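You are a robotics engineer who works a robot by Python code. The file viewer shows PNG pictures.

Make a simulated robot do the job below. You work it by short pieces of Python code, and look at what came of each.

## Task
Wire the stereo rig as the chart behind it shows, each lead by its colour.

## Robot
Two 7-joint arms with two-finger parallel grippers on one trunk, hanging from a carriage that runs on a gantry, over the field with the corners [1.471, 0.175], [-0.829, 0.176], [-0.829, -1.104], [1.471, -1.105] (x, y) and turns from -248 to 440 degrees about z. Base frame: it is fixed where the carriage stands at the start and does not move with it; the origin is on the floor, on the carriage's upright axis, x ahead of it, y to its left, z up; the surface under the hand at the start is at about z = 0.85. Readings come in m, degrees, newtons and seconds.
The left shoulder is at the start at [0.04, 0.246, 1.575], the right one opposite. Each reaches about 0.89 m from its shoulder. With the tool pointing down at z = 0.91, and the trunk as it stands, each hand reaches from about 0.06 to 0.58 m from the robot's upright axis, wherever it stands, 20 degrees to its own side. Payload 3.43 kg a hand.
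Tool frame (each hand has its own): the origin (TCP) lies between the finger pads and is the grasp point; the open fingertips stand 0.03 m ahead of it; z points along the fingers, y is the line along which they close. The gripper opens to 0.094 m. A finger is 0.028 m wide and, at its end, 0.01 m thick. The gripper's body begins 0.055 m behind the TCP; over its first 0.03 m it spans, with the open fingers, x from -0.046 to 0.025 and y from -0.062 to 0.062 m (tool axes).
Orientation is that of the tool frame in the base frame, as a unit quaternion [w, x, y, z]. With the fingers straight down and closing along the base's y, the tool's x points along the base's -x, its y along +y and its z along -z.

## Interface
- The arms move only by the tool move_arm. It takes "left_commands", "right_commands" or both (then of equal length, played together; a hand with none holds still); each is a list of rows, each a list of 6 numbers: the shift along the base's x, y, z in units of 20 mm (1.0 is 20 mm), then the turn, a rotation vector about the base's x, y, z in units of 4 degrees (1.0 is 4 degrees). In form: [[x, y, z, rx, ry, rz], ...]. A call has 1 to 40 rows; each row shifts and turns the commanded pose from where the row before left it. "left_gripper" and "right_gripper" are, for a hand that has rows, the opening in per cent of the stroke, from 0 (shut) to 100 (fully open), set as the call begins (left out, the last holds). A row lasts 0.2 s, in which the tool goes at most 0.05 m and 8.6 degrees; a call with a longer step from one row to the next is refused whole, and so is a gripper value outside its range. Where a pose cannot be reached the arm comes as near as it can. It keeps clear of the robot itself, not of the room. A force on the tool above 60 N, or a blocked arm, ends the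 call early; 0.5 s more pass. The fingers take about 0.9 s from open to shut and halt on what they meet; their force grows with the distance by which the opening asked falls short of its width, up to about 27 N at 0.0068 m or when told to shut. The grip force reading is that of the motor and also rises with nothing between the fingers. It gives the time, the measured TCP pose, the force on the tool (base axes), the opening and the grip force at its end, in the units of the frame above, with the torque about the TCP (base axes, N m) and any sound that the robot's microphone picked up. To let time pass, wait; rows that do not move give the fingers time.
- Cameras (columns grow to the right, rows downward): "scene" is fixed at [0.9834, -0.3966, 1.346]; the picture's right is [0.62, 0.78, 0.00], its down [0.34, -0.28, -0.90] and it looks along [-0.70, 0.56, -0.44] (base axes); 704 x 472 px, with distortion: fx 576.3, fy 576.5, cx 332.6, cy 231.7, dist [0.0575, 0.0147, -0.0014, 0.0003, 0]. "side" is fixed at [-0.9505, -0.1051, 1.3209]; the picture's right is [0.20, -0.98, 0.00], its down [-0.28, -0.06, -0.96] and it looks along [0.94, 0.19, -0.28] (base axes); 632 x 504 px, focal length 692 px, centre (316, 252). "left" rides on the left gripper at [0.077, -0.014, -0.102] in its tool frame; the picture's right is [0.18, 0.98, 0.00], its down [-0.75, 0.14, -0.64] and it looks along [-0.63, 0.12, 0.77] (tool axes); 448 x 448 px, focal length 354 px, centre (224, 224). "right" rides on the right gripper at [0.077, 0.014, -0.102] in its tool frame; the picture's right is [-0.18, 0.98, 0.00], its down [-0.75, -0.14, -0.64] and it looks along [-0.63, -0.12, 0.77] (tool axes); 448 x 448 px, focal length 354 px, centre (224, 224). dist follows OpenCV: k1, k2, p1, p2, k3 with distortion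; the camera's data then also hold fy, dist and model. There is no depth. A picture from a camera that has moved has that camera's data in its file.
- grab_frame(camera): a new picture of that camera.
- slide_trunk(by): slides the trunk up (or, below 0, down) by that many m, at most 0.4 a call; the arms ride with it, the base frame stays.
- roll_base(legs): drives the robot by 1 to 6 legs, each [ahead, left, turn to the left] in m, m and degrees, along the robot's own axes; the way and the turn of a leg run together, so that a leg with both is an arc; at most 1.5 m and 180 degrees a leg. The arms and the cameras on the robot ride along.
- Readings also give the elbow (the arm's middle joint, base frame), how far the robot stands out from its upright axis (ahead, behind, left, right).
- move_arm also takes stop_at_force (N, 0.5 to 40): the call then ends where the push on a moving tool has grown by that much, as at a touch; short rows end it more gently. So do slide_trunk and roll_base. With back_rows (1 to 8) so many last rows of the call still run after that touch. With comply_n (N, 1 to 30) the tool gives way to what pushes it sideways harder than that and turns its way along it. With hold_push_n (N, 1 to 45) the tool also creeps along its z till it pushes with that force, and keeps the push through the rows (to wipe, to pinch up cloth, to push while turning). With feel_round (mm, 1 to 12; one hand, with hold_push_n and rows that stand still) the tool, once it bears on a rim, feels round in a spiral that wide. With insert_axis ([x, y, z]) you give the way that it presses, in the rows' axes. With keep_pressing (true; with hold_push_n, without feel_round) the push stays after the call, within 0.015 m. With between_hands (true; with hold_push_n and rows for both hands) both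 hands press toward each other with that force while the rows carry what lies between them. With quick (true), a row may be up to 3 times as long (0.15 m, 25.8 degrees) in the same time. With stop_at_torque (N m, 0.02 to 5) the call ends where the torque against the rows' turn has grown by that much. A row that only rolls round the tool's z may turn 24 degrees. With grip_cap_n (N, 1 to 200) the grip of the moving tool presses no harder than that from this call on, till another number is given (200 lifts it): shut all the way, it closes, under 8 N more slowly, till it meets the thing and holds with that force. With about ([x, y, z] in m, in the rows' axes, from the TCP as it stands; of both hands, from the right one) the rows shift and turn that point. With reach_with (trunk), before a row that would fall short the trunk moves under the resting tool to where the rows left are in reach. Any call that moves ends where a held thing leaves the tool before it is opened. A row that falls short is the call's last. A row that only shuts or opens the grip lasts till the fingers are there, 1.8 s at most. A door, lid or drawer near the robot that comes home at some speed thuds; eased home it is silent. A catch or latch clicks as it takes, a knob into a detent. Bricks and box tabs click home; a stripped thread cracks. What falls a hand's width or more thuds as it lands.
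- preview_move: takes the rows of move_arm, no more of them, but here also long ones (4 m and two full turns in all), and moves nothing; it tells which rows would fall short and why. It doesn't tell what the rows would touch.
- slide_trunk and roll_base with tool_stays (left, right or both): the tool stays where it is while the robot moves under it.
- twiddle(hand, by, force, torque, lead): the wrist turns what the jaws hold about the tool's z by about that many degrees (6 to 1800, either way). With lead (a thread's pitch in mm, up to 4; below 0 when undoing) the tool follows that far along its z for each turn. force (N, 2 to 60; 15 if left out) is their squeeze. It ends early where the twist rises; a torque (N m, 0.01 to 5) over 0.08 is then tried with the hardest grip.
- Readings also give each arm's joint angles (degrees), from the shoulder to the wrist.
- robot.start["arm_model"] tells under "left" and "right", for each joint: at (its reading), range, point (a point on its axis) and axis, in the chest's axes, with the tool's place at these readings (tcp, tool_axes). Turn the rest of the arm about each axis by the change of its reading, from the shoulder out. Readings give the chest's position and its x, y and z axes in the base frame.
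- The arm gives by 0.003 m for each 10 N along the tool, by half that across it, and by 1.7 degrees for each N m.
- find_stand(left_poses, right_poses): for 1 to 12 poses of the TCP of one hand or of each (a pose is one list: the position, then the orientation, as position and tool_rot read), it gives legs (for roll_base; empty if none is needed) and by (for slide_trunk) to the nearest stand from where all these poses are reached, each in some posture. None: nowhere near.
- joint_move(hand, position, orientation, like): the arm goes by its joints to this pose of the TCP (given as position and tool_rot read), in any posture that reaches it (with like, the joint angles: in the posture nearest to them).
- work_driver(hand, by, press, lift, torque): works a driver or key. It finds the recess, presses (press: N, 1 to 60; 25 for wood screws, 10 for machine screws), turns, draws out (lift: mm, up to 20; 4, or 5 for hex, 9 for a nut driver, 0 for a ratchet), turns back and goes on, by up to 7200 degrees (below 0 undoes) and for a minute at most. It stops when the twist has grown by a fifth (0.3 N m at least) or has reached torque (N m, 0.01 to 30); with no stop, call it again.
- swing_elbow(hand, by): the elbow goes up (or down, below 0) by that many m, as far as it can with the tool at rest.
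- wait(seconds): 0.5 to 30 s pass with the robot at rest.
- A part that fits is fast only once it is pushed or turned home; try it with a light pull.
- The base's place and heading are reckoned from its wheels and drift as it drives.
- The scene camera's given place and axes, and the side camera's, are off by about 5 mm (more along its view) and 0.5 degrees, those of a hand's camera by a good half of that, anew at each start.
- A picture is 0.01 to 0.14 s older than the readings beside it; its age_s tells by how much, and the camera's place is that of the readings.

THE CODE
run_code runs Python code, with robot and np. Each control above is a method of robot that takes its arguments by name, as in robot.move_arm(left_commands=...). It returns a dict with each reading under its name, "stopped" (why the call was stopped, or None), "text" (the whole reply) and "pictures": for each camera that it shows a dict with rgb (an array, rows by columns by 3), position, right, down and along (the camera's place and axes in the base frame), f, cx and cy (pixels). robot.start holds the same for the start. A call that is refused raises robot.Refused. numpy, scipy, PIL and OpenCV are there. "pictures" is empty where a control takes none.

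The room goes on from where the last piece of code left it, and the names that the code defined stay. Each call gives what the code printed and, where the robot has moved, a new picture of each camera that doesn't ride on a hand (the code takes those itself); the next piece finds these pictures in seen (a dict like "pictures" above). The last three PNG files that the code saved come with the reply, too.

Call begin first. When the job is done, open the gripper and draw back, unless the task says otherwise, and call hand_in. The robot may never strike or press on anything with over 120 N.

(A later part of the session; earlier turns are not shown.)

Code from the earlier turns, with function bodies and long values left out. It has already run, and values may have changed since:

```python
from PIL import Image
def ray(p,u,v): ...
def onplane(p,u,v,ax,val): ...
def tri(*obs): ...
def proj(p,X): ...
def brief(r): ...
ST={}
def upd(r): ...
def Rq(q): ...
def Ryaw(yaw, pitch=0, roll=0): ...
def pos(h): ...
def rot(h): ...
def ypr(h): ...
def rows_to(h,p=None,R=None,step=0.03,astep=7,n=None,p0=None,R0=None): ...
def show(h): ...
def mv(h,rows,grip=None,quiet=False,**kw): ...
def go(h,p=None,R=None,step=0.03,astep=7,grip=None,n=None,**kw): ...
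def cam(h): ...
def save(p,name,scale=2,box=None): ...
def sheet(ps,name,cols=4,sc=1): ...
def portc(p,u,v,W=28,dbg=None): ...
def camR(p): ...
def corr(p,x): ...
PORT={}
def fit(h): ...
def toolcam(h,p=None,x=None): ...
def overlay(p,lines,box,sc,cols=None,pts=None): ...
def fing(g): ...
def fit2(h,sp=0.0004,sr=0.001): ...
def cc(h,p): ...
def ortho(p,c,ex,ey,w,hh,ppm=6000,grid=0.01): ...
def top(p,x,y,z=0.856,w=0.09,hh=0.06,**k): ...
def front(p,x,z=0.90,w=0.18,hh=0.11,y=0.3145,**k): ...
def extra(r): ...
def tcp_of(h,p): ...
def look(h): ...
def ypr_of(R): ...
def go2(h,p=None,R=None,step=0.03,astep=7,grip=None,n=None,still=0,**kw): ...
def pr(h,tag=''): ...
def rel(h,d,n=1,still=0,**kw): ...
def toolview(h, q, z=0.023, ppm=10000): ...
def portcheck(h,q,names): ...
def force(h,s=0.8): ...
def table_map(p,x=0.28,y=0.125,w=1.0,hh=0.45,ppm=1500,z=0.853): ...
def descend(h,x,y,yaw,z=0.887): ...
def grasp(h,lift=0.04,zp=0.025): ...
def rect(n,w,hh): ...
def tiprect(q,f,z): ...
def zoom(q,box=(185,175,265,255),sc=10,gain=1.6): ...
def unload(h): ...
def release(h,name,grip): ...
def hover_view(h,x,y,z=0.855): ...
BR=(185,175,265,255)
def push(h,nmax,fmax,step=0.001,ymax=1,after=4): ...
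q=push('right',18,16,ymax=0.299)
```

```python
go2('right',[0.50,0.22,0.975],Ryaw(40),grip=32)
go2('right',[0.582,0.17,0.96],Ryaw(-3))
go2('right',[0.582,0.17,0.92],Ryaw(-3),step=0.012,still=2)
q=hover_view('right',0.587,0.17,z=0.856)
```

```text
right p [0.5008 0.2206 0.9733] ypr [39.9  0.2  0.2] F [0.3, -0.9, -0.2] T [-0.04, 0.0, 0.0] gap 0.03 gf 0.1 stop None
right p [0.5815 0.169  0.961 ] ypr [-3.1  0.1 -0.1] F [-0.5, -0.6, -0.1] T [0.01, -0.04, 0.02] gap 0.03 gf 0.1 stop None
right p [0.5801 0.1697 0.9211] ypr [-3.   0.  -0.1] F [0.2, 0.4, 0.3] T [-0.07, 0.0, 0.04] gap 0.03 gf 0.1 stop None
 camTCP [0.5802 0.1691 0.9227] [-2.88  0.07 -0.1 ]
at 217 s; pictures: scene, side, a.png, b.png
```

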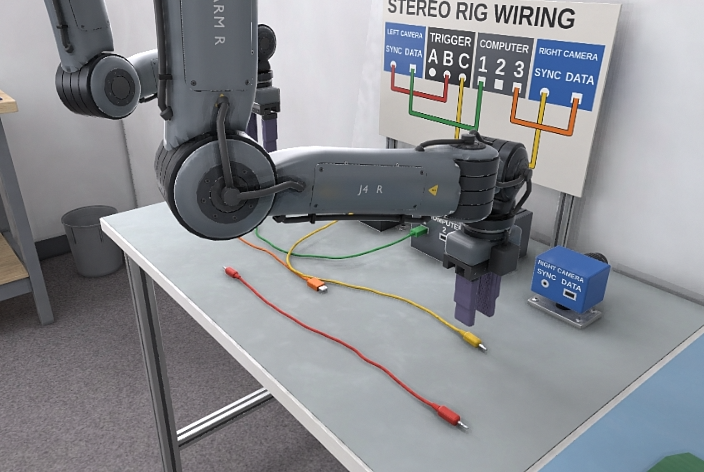

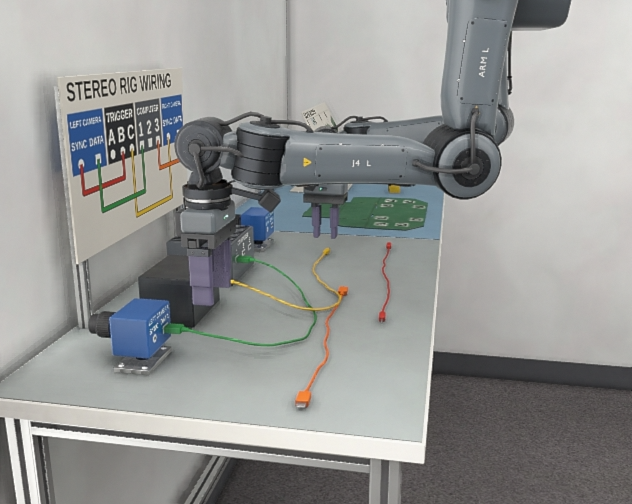

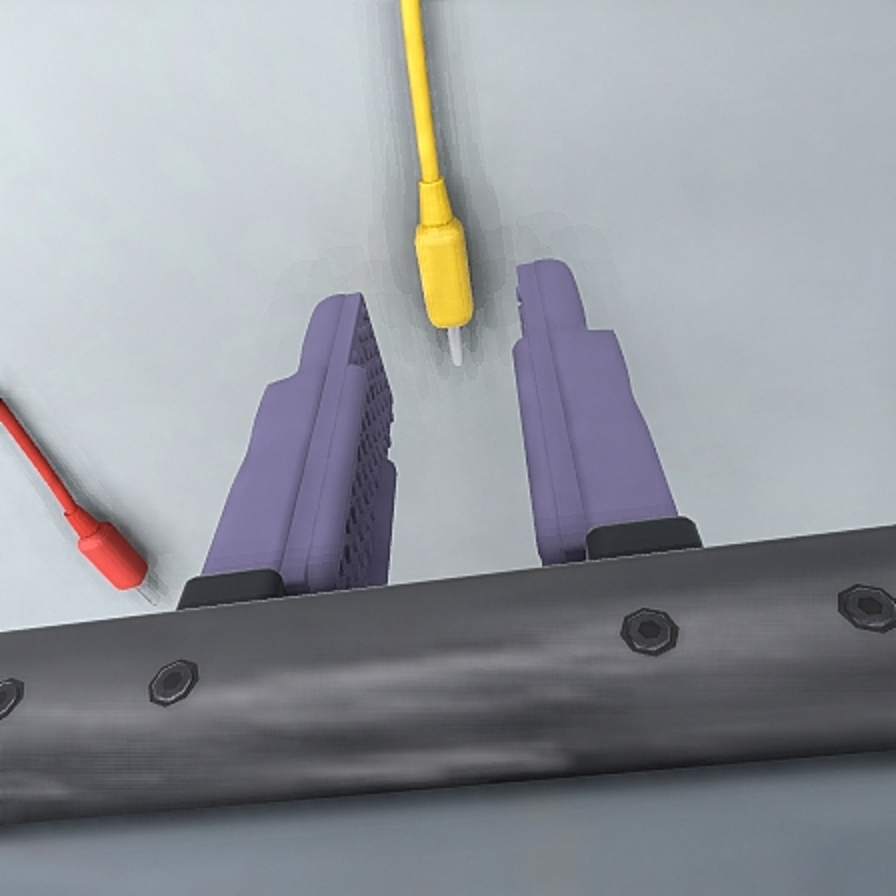

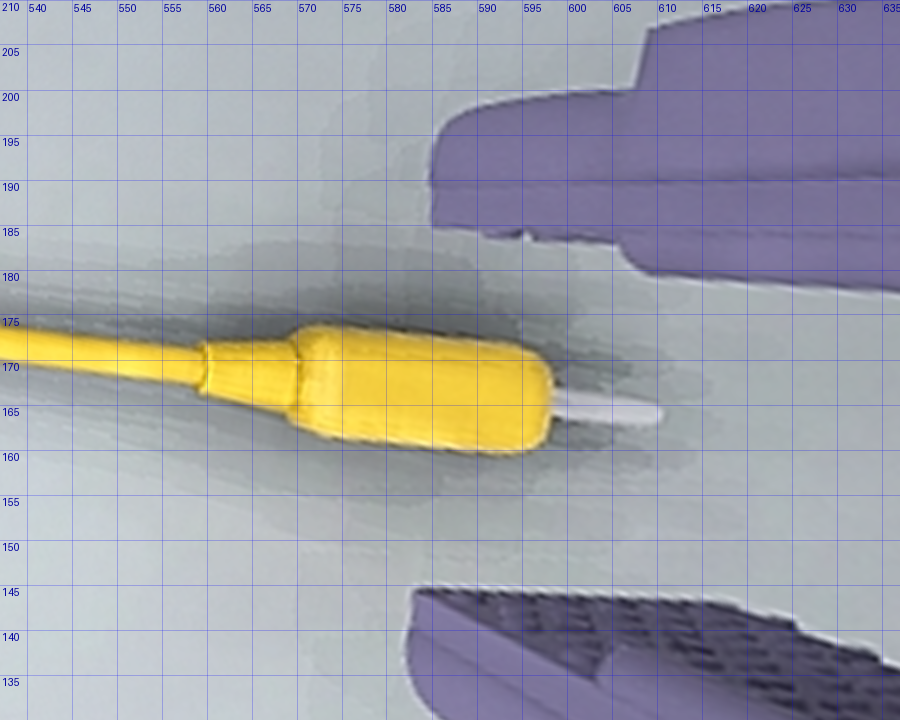

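```python
go2('right',[0.5785,0.1672,0.90],Ryaw(-5.6),step=0.01,still=1)
if descend('right',0.5785,0.1672,-5.6): grasp('right',zp=0.0248)
```

```text
right p [0.5781 0.1693 0.8981] ypr [-5.6  0.1 -0.2] F [-0.2, 0.1, 0.9] T [0.04, -0.02, -0.03] gap 0.03 gf 0.0 stop None
right p [0.5784 0.1683 0.8878] ypr [-5.5 -0.   0.3] F [-0.2, 0.0, -0.5] T [0.01, 0.03, 0.01] gap 0.03 gf 0.1 stop None
 camTCP [0.5783 0.1679 0.8864] [-5.58 -0.06  0.28]
  >> stopped in row 13 (right hand): the force on the tool changed by as much as was asked; the commanded pose now lies on the row's line, as far along as the tool got
touch camTCP [0.5785 0.169  0.8796] [-5.62 -0.04  0.42]
right p [0.5778 0.1688 0.8805] ypr [-5.5 -0.   0.3] F [-0.8, 0.0, 0.4] T [0.0, 0.01, 0.05] gap 0.03 gf 0.3 stop stopped in row 13 (right hand): the force on the tool changed by as much as was asked; the commanded pose now lies on the row's line, as far along as the tool got
right p [0.5783 0.1689 0.8808] ypr [-5.5 -0.1  0.3] F [0.3, -0.4, 0.3] T [0.0, -0.04, 0.03] gap 0.011 gf 27.5 stop None
grasp camTCP [0.5794 0.1678 0.8806] [-5.58  0.05  0.45]
right p [0.5784 0.1668 0.9211] ypr [-5.5 -0.1  0.3] F [0.2, -0.1, -0.4] T [0.01, 0.03, 0.0] gap 0.011 gf 26.9 stop None
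lifted camTCP [0.5782 0.1676 0.9208] [-5.5  -0.1   0.44]
{'z': [np.float64(0.8805546182038781), np.float64(0.8805500710361596), np.float64(0.8808), np.float64(0.8807525363221959)]}
at 225 s; pictures: scene, side, a.png
```

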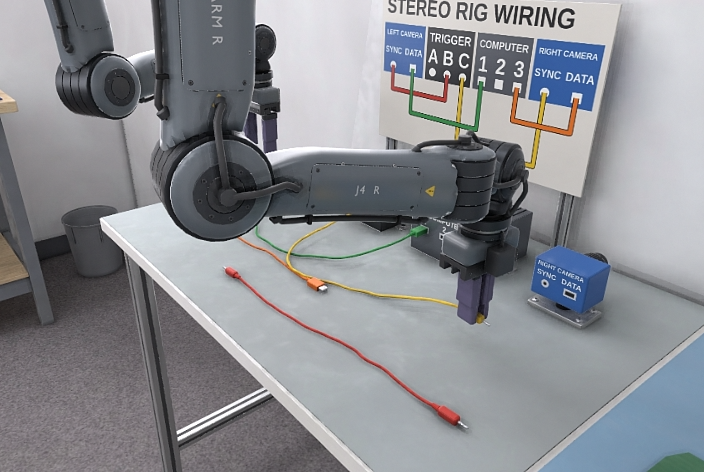

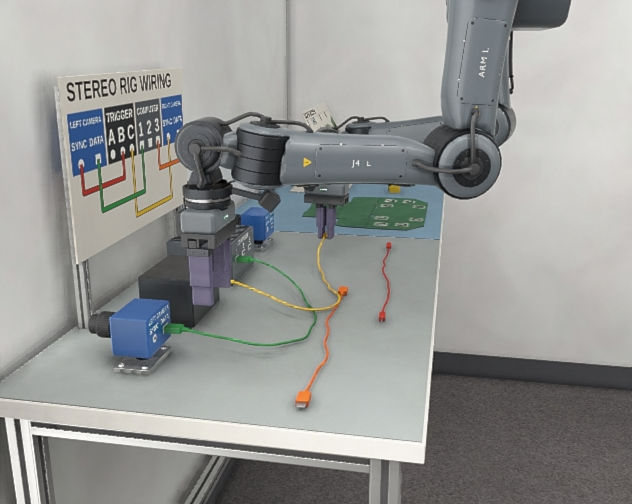

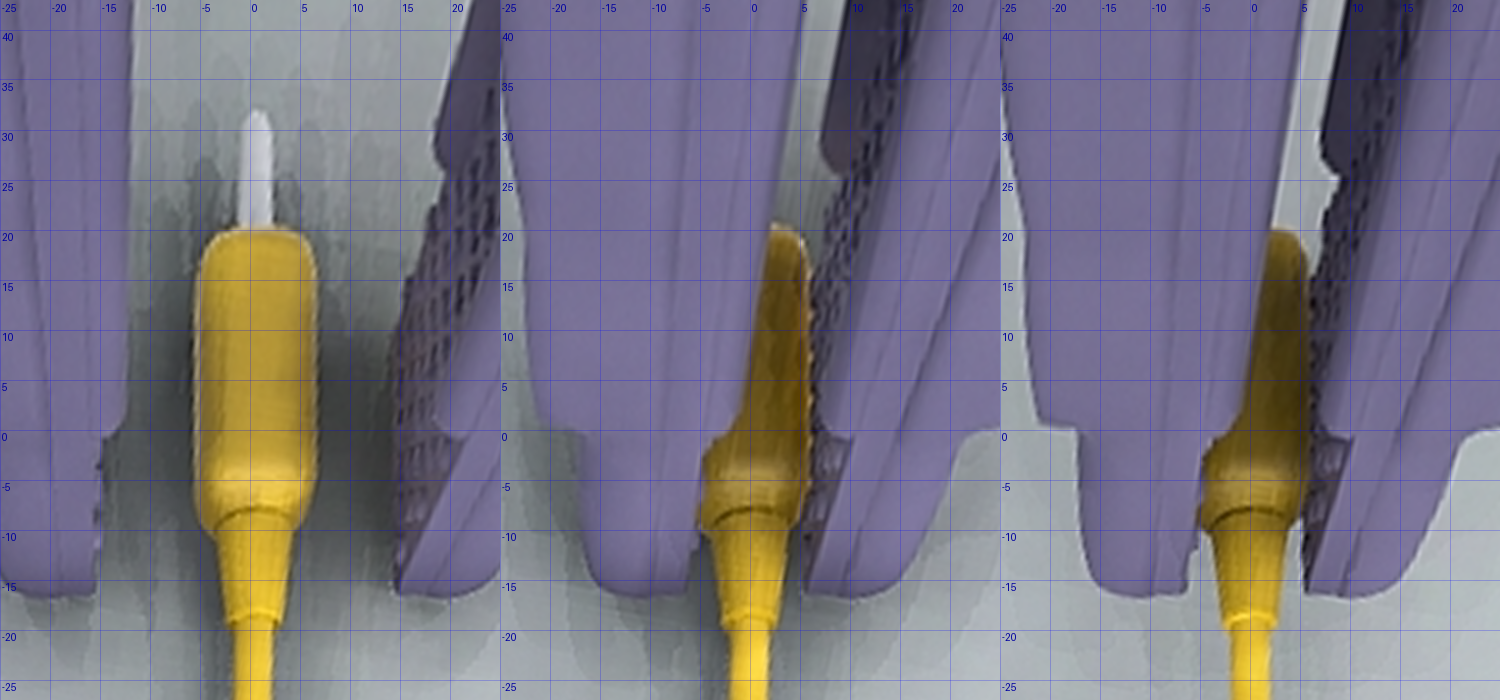

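```python
go2('right',[0.575,0.21,0.925],Ryaw(50),step=0.012,astep=5)
go2('right',[0.5961,0.255,0.9245],Ryaw(90),step=0.012,astep=5)
go2('right',[0.5961,0.277,0.9242],Ryaw(90),step=0.006,still=2);q=pr('right')
def circ(c,r): return [c+[r*np.cos(a),0,r*np.sin(a)] for a in np.linspace(0,2*np.pi,25)]
Image.fromarray(overlay(q,[circ(PORT['RS'],0.0065),rect('RD',0.0195,0.012)],(100,150,330,320),5,pts=[q['P']+q['Rt'].apply([-0.0315,0,0.0255])])).save('a.png')
```

```text
right p [0.5739 0.2108 0.9262] ypr [50.2  0.   0.1] F [-0.1, 0.6, -0.6] T [-0.02, -0.01, 0.0] gap 0.011 gf 26.9 stop None
right p [0.596  0.2521 0.9248] ypr [89.5 -0.2 -0.1] F [-0.7, 0.8, 0.7] T [0.01, -0.01, 0.04] gap 0.011 gf 27.5 stop None
right p [0.5965 0.2787 0.9226] ypr [90.  -0.1 -0.1] F [0.0, -0.1, -0.5] T [0.0, -0.04, -0.02] gap 0.011 gf 27.0 stop None
 camTCP [0.5959 0.2802 0.9242] [90.03 -0.01 -0.05]
at 232 s; pictures: scene, side, a.png
```

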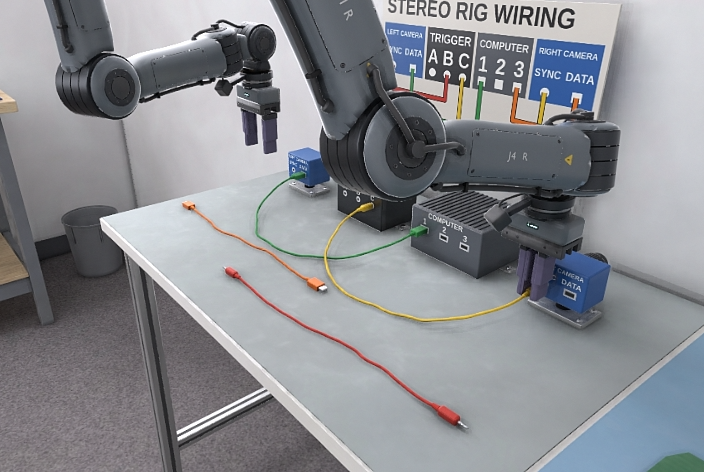

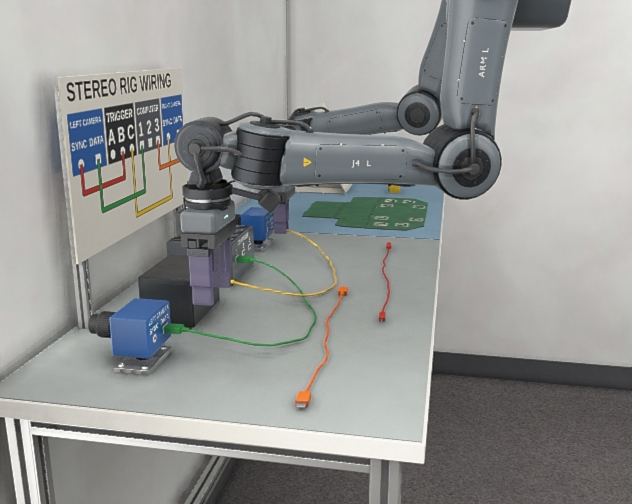

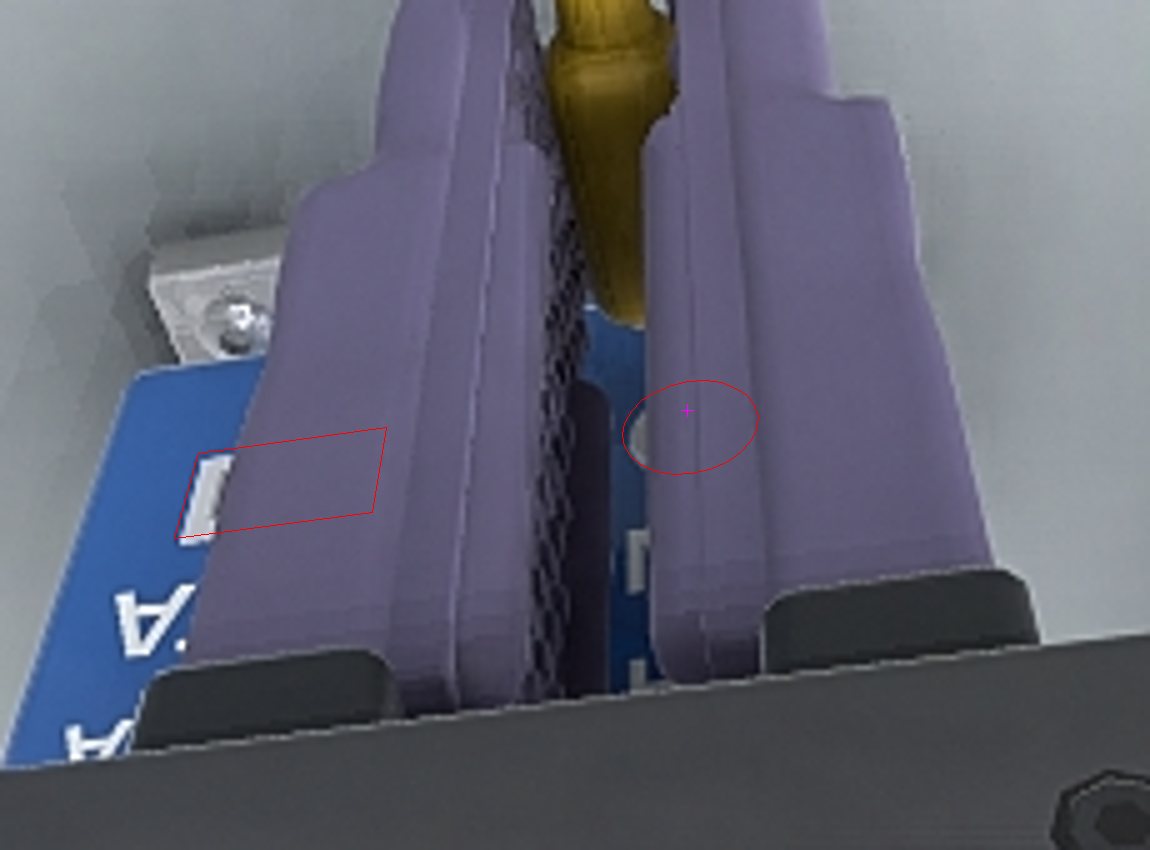

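```python
rel('right',[-0.0004,0,0.0002],still=1,quiet=True)
rel('right',[0,0.014,0],n=24,stop_at_force=4);q=pr('right')
Image.fromarray(overlay(q,[circ(PORT['RS'],0.0065),rect('RD',0.0195,0.012)],(100,150,330,320),5,pts=[q['P']+q['Rt'].apply([-0.0315,0,0.0255])])).save('a.png')
```

```text
right p [0.5955 0.2835 0.9249] ypr [90.  -0.2  0. ] F [1.0, -0.8, 0.4] T [0.0, 0.03, 0.03] gap 0.011 gf 26.9 stop stopped in row 9 (right hand): the force on the tool changed by as much as was asked; the commanded pose now lies on the row's line, as far along as the tool got
  >> stopped in row 9 (right hand): the force on the tool changed by as much as was asked; the commanded pose now lies on the row's line, as far along as the tool got
 camTCP [0.5958 0.2836 0.9245] [90.09  0.05  0.01]
at 235 s; pictures: scene, side, a.png
```

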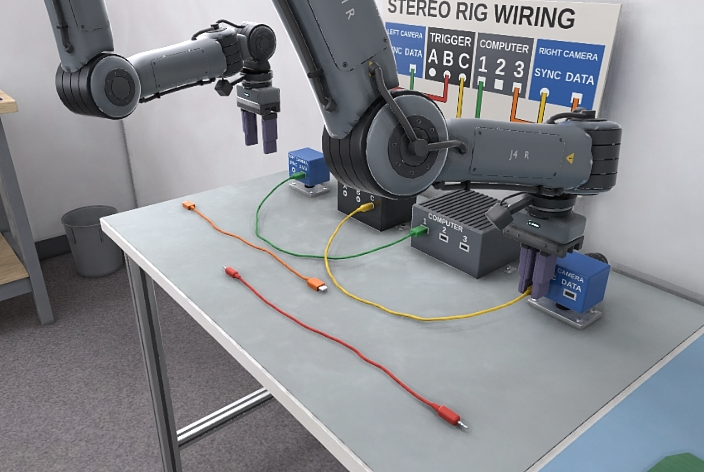

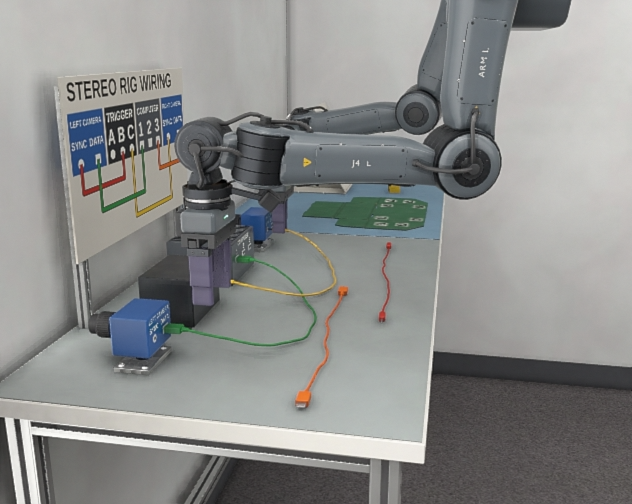

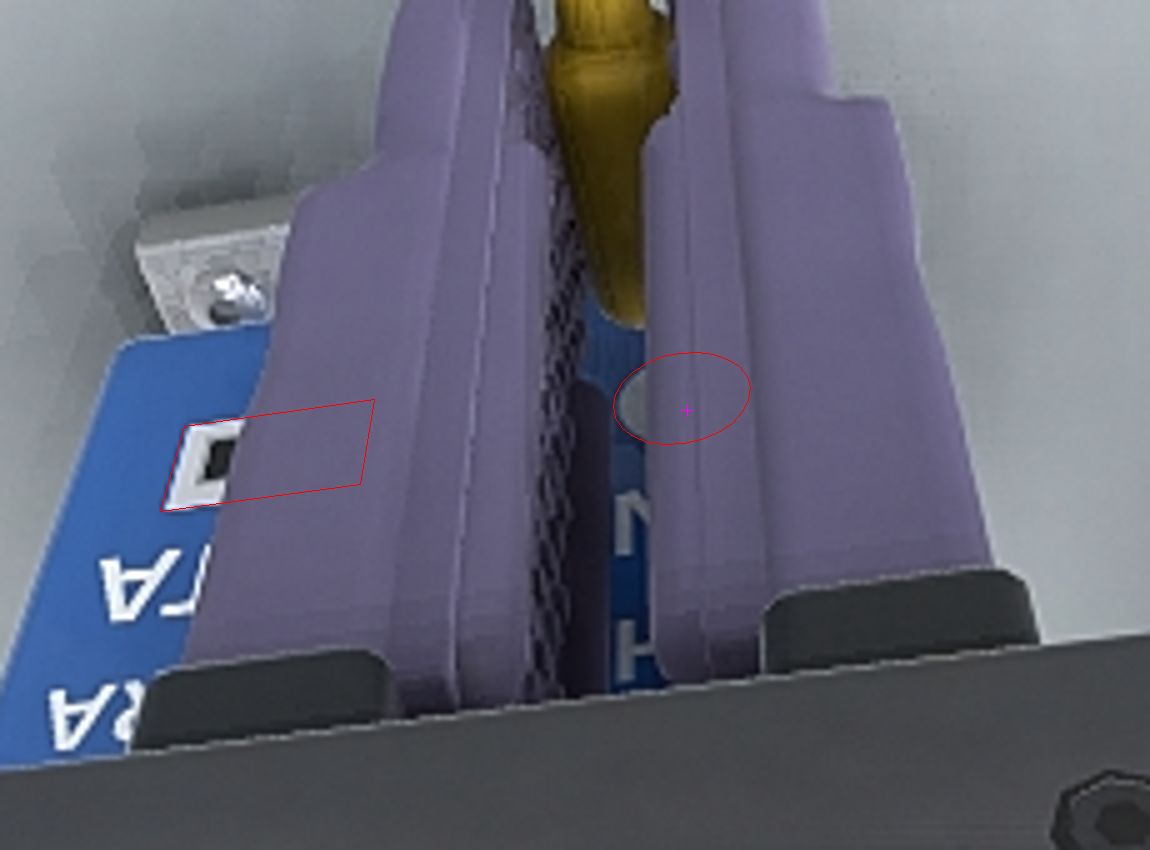

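```python
q=push('right',8,10,ymax=0.298)
```

```text
0 cam [0.597  0.2824 0.9241] read y 0.2836 ypr [89.9 -0.1 -0.1] F [1.1, -1.2, 0.6] T [0.01, -0.03, -0.05]
1 cam [0.5963 0.2837 0.9246] read y 0.2834 ypr [89.9 -0.2 -0. ] F [0.5, -2.2, 0.8] T [-0.05, 0.01, -0.05]
2 cam [0.5963 0.2843 0.9244] read y 0.2831 ypr [90.  -0.1  0. ] F [-0.7, -3.4, 3.7] T [0.0, 0.06, 0.0]
3 cam [0.5947 0.285  0.9248] read y 0.2836 ypr [90.  -0.1 -0.1] F [1.6, -4.4, 2.0] T [-0.08, -0.01, -0.01]
4 cam [0.5958 0.2876 0.9231] read y 0.2866 ypr [90. -0. -0.] F [0.2, -3.0, 2.6] T [0.0, 0.0, -0.04]
5 cam [0.5959 0.2884 0.9242] read y 0.2869 ypr [90.2 -0.2 -0. ] F [-0.5, -3.0, 1.3] T [-0.03, -0.04, 0.0]
6 cam [0.597  0.2882 0.9251] read y 0.2876 ypr [90.1 -0.2 -0.1] F [-1.7, -4.3, 3.3] T [-0.02, 0.0, 0.01]
7 cam [0.5956 0.2882 0.9244] read y 0.2881 ypr [90.1 -0.3 -0.1] F [-0.7, -5.5, 2.9] T [-0.08, 0.0, 0.01]
at 242 s; pictures: scene, side
```

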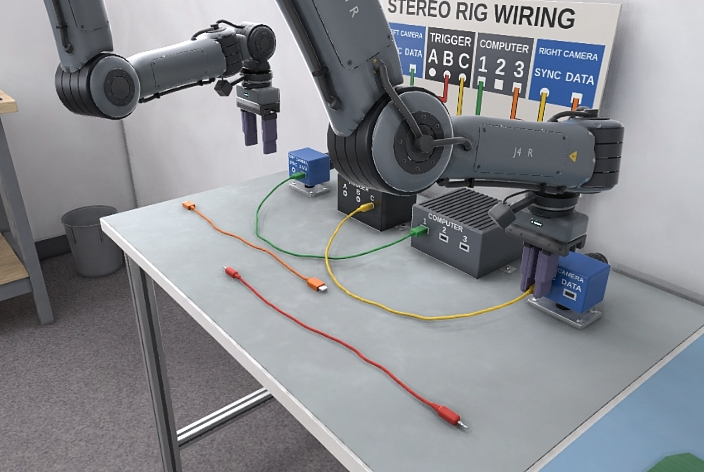

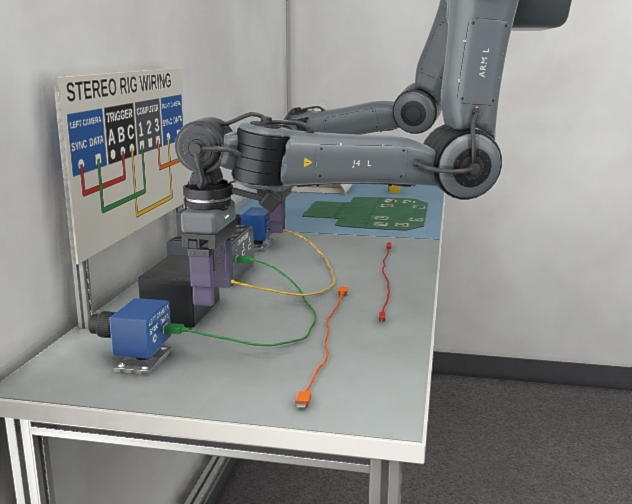

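```python
q=push('right',20,16.5,ymax=0.298,after=5)
```

```text
0 cam [0.5959 0.2882 0.9243] read y 0.2883 ypr [90.  -0.5 -0. ] F [1.0, -5.2, 0.6] T [-0.1, 0.01, -0.01]
1 cam [0.5969 0.2899 0.925 ] read y 0.2887 ypr [90.1 -0.4  0.1] F [-0.7, -6.7, 1.0] T [-0.09, 0.02, 0.03]
2 cam [0.5969 0.2906 0.925 ] read y 0.2906 ypr [90.2 -0.3  0.1] F [-1.0, -8.5, 3.7] T [-0.09, 0.01, 0.03]
3 cam [0.5958 0.2902 0.9239] read y 0.2911 ypr [90.2 -0.5  0. ] F [-0.6, -9.5, 4.0] T [-0.12, 0.05, -0.03]
4 cam [0.5958 0.2891 0.9251] read y 0.2901 ypr [90.2 -0.6 -0.2] F [0.7, -11.8, 4.2] T [-0.17, 0.03, -0.02]
5 cam [0.5964 0.2934 0.925 ] read y 0.2919 ypr [90.1 -0.6 -0. ] F [0.1, -9.3, 2.6] T [-0.18, -0.02, -0.04]
6 cam [0.5951 0.2927 0.9258] read y 0.2923 ypr [90.1 -0.8 -0.1] F [1.2, -8.1, 1.7] T [-0.2, -0.04, -0.04]
  >> heard: snap
7 cam [0.5978 0.2946 0.9246] read y 0.2943 ypr [90.1 -0.9 -0.1] F [1.1, -9.6, 0.6] T [-0.18, -0.07, -0.01]
8 cam [0.5977 0.2946 0.9246] read y 0.2943 ypr [90.2 -0.9 -0.1] F [1.4, -8.8, 0.4] T [-0.25, -0.03, -0.04]
9 cam [0.595  0.2951 0.9245] read y 0.2948 ypr [90.1 -0.8 -0.1] F [0.6, -12.1, 1.9] T [-0.17, 0.01, -0.08]
10 cam [0.595  0.2951 0.9246] read y 0.2948 ypr [90.2 -0.8 -0.1] F [-0.1, -12.8, 3.7] T [-0.22, -0.04, -0.03]
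11 cam [0.5954 0.2952 0.9253] read y 0.2954 ypr [90.2 -1.1 -0.2] F [0.1, -16.2, 4.8] T [-0.19, -0.02, -0.03]
12 cam [0.5963 0.2957 0.925 ] read y 0.2955 ypr [90.3 -1.2 -0.2] F [0.8, -18.4, 3.0] T [-0.21, -0.03, -0.03]
at 254 s; pictures: scene, side
```

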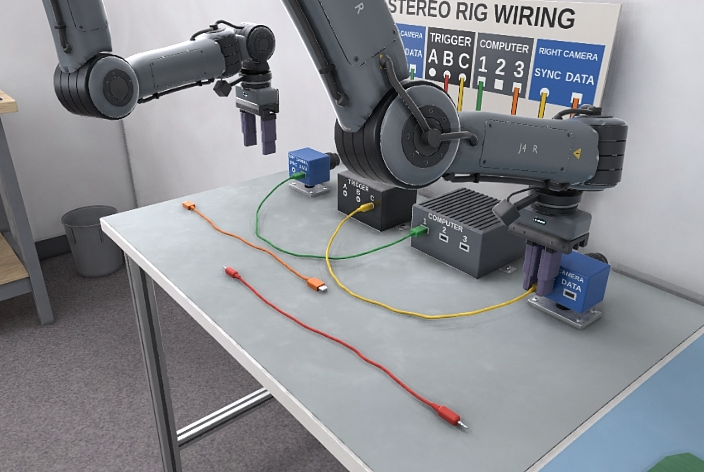

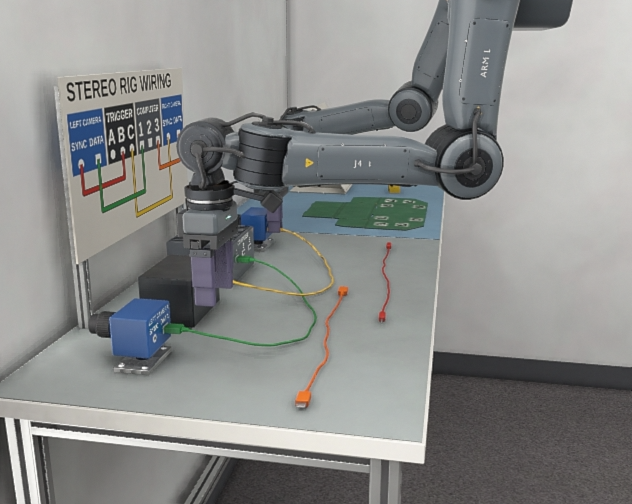

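```python
release('right','RS',24)
Image.fromarray(table_map(cam('scene'))).save('c.png')
```

```text
unloaded [ 1.4 -1.8 -5.8]
 camTCP [0.5957 0.2947 0.9239] [90.15 -0.57 -0.04]
right p [0.5966 0.2968 0.9251] ypr [90.1 -0.6 -0.2] F [0.4, 0.7, -0.9] T [0.0, 0.0, 0.0] gap 0.0227 gf 0.0 stop None
 camTCP [0.5969 0.2957 0.9246] [90.19 -0.69 -0.1 ]
right p [0.5955 0.3084 0.9841] ypr [90.2 -0.2  0. ] F [0.0, 1.1, 0.4] T [0.0, 0.0, 0.01] gap 0.0655 gf 0.0 stop None
 camTCP [0.5952 0.3064 0.9832] [90.21 -0.08 -0.04]
at 265 s; pictures: scene, side, a.png, b.png, c.png
```

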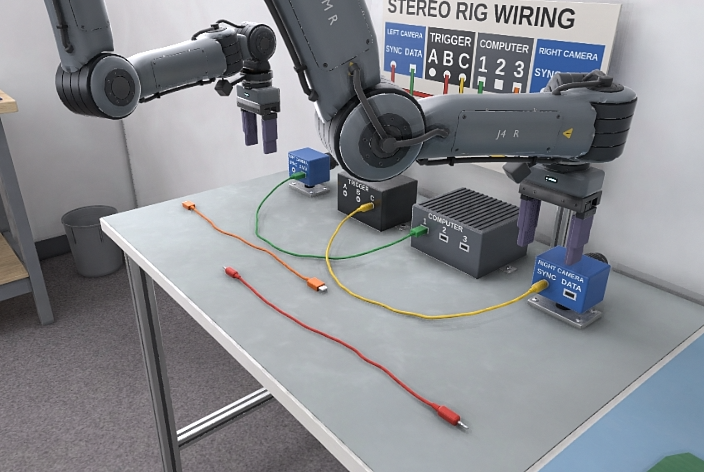

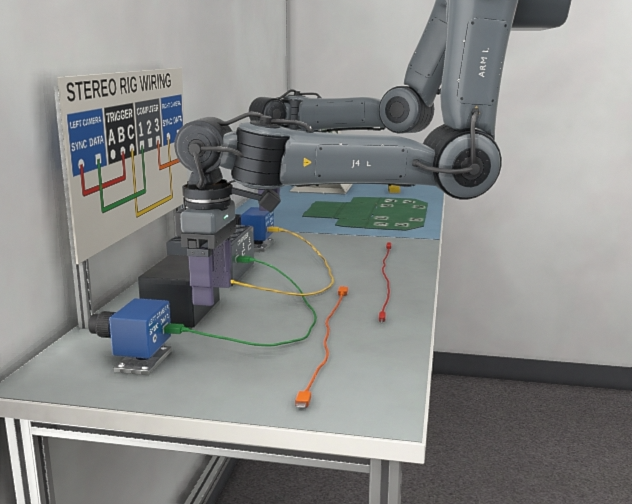

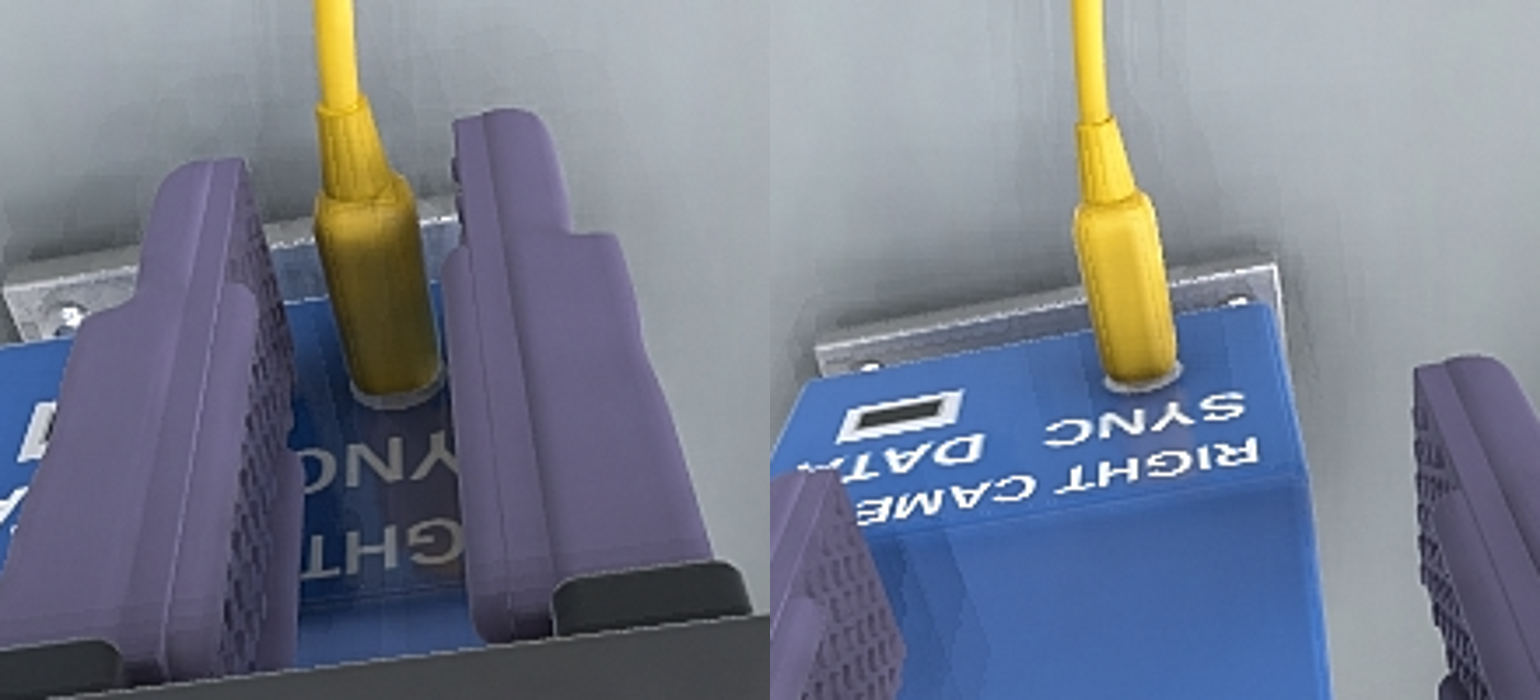

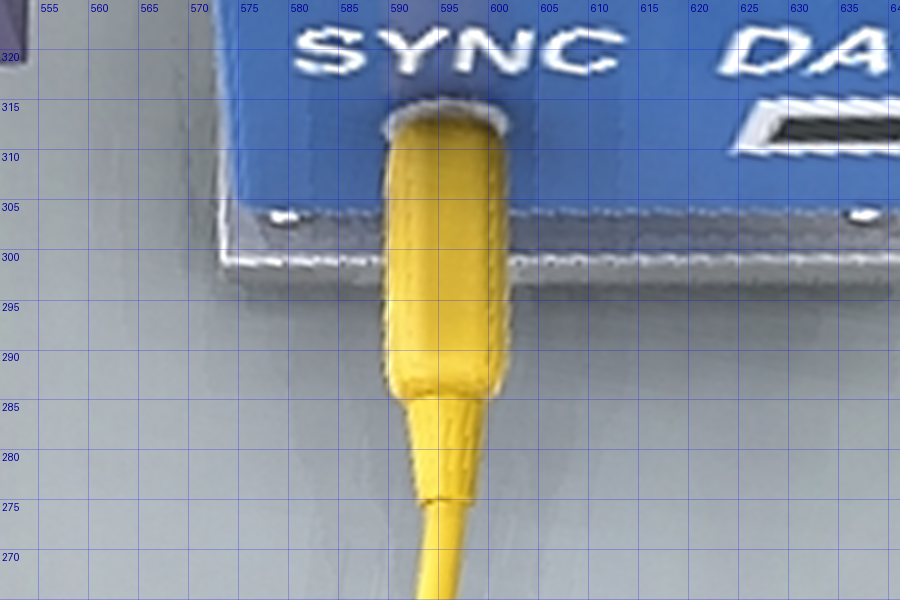

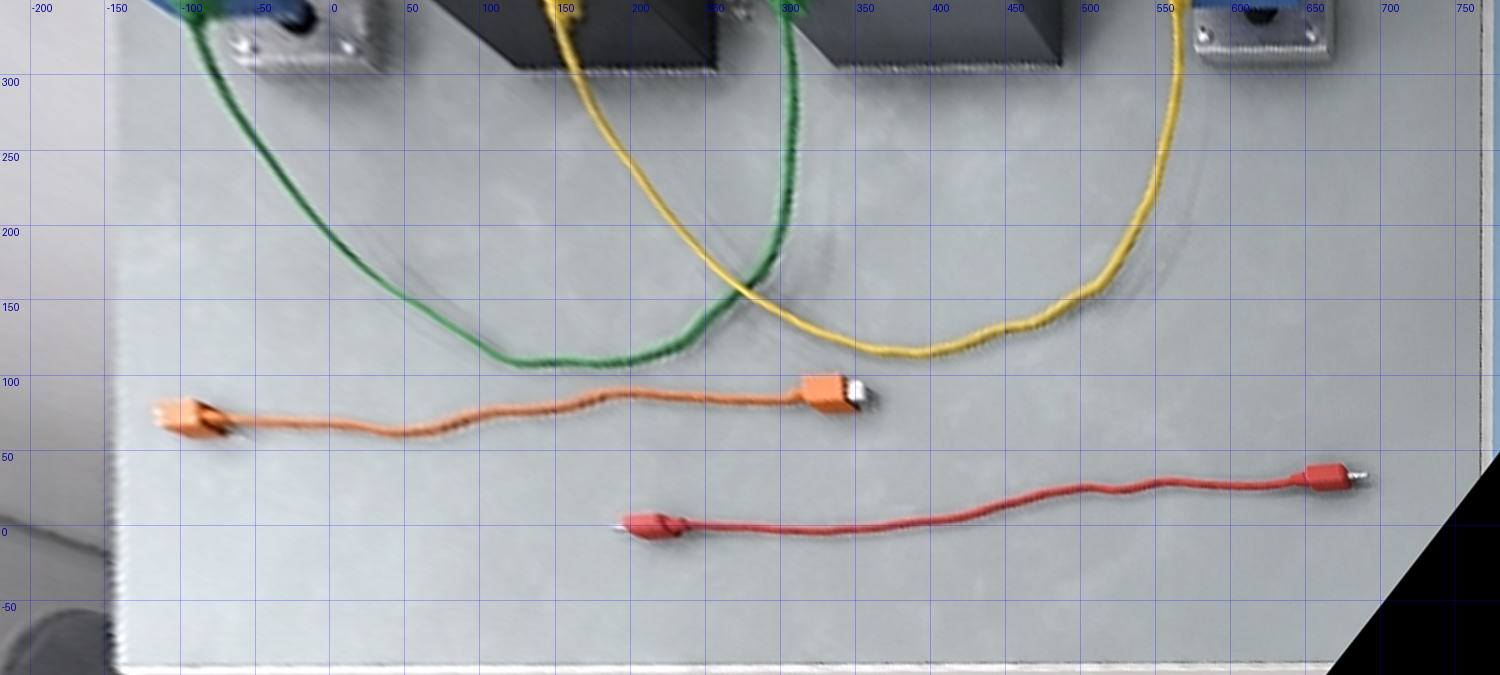

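```python
go2('right',[0.50,0.20,0.97],Ryaw(40),grip=34)
print(robot.preview_move(right_commands=rows_to('right',[0.315,0.09,0.93],Ryaw(0)))['text'])
go2('right',[0.315,0.09,0.945],Ryaw(0))
go2('right',[0.315,0.09,0.92],Ryaw(0),step=0.012,still=2)
print(ST['right_joint angles'],ST['right_elbow'])
q=hover_view('right',0.32,0.09)
```

```text
right p [0.4992 0.1986 0.9712] ypr [39.6 -0.1  0.1] F [0.4, -0.8, 0.3] T [0.0, 0.01, -0.01] gap 0.0312 gf 0.0 stop None
every row is in reach
right p [0.3181 0.09   0.9437] ypr [-0.1  0.1  0.2] F [0.1, 0.4, 0.3] T [0.01, 0.0, 0.02] gap 0.0312 gf 0.1 stop None
right p [0.3139 0.0905 0.9188] ypr [ 0.  -0.2 -0.2] F [0.2, -0.2, 0.0] T [-0.03, 0.06, 0.0] gap 0.0312 gf 0.0 stop None
[-9.2, 8.5, -39.7, 98.3, -13.5, -85.8, 143.3] [0.5544, -0.1738, 1.1692]
 camTCP [0.3143 0.0897 0.9182] [ 0.01 -0.14 -0.25]
at 270 s; pictures: scene, side, a.png, b.png
```

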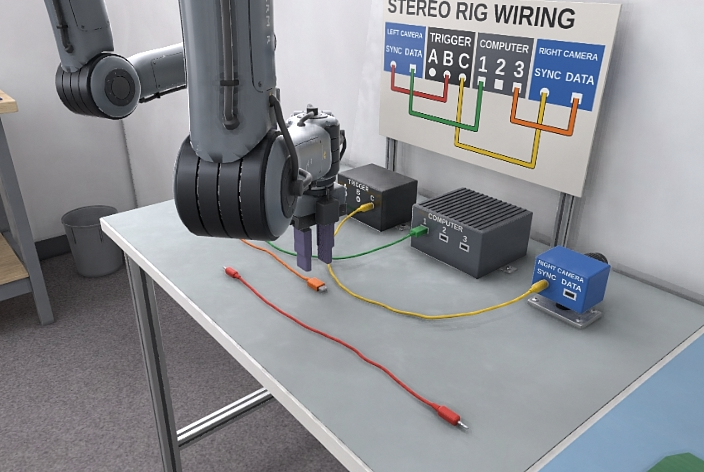

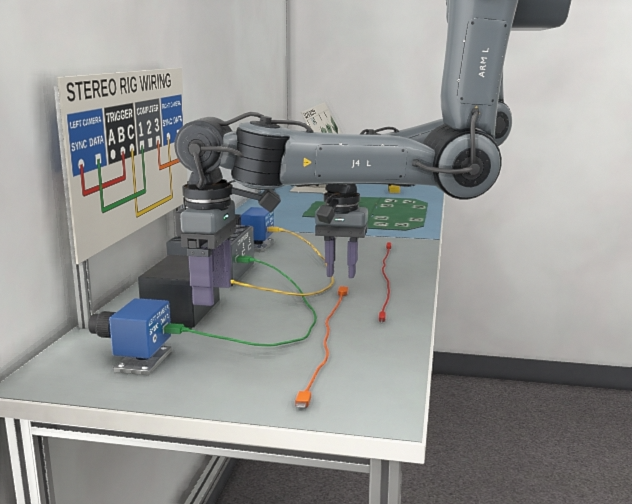

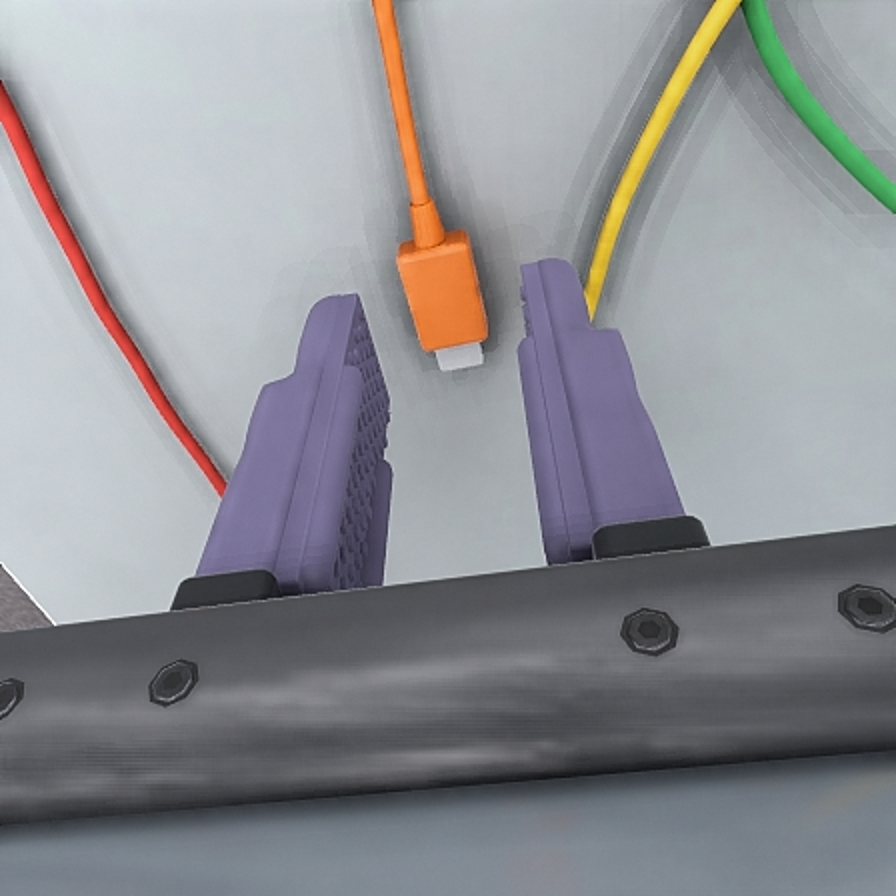

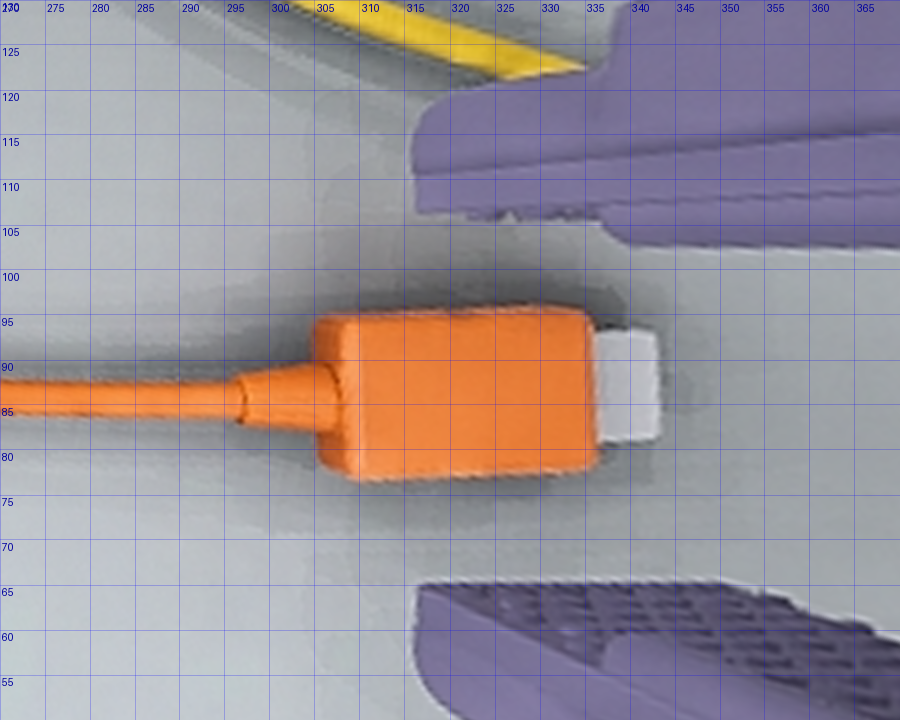

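```python
go2('right',[0.3157,0.0864,0.90],Ryaw(2.3),step=0.01,still=1,grip=31)
if descend('right',0.3157,0.0864,2.3): grasp('right')
```

```text
right p [0.3157 0.0853 0.9018] ypr [2.3 0.  0.1] F [-1.2, -0.2, -0.2] T [-0.01, 0.02, -0.01] gap 0.0294 gf 0.1 stop None
right p [0.3163 0.0864 0.8864] ypr [2.3 0.1 0.1] F [0.1, 0.1, 0.7] T [0.02, 0.0, 0.0] gap 0.0294 gf 0.1 stop None
 camTCP [0.3154 0.087  0.8863] [2.35 0.22 0.06]
  >> stopped in row 14 (right hand): the force on the tool changed by as much as was asked; the commanded pose now lies on the row's line, as far along as the tool got
touch camTCP [0.3153 0.0881 0.8802] [2.27 0.16 0.05]
right p [0.3164 0.0869 0.8805] ypr [2.3 0.  0.1] F [-0.5, -0.6, 0.4] T [0.0, 0.05, -0.01] gap 0.0294 gf 0.0 stop stopped in row 14 (right hand): the force on the tool changed by as much as was asked; the commanded pose now lies on the row's line, as far along as the tool got
right p [0.3178 0.0876 0.8811] ypr [ 2.3 -0.1 -0.2] F [-0.8, 0.9, 0.0] T [0.0, -0.03, 0.01] gap 0.0168 gf 27.2 stop None
grasp camTCP [0.3165 0.087  0.8811] [ 2.38 -0.2  -0.23]
right p [0.3157 0.0873 0.9204] ypr [ 2.5 -0.2 -0.3] F [-0.2, -0.5, 0.0] T [0.0, 0.0, -0.02] gap 0.0168 gf 26.8 stop None
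lifted camTCP [0.3159 0.0881 0.9195] [ 2.35 -0.18 -0.27]
{'z': [np.float64(0.8805039995668544), np.float64(0.8810950680579342), np.float64(0.8811), np.float64(0.8795287629831813)]}
at 279 s; pictures: scene, side, a.png
```

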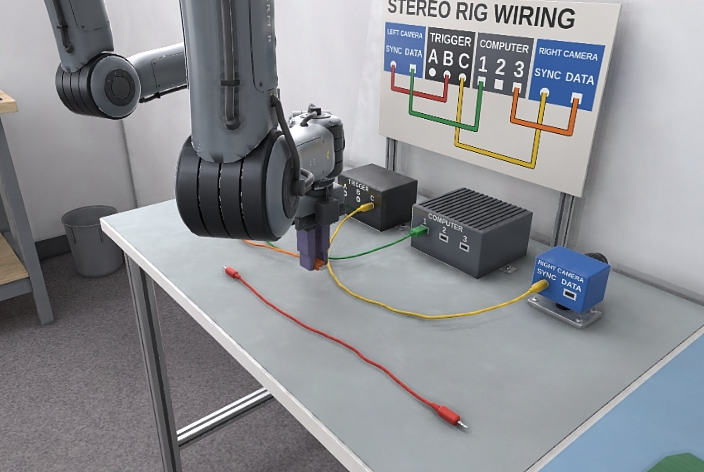

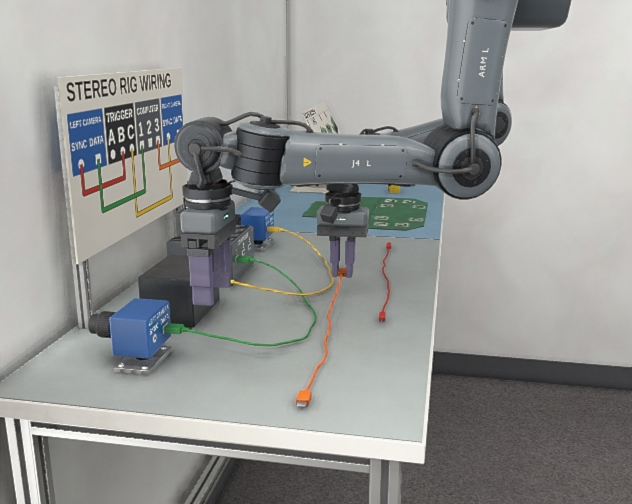

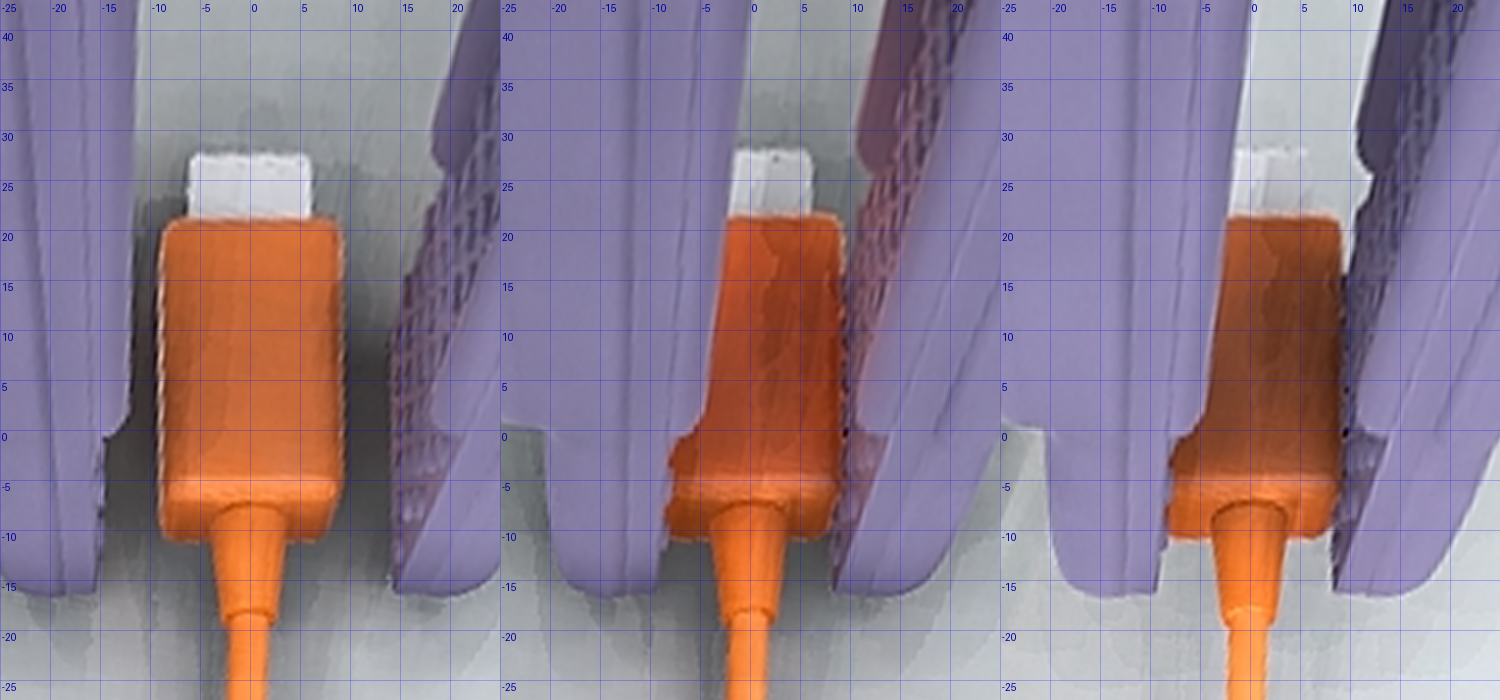

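```python
print(robot.preview_move(right_commands=rows_to('right',[0.74,0.08,0.92],Ryaw(0)))['text'])
go2('right',[0.50,0.072,0.92],Ryaw(0),step=0.015)
go2('right',[0.74,0.08,0.92],Ryaw(0),step=0.015,still=1)
print(ST['right_joint angles'],ST['right_elbow'])
```

```text
every row is in reach
right p [0.501  0.0722 0.9205] ypr [-0.2  0.1  0.5] F [0.1, 0.1, -0.5] T [-0.03, -0.02, 0.03] gap 0.0168 gf 27.4 stop None
right p [0.7386 0.0803 0.9219] ypr [-0.1 -0.1 -0.5] F [0.1, 0.6, -0.1] T [-0.01, -0.02, -0.04] gap 0.0168 gf 27.2 stop None
[-8.4, -3.1, 50.2, 94.9, -60.1, -85.1, 99.5] [0.5346, -0.1675, 1.1657]
at 286 s; pictures: scene, side
```

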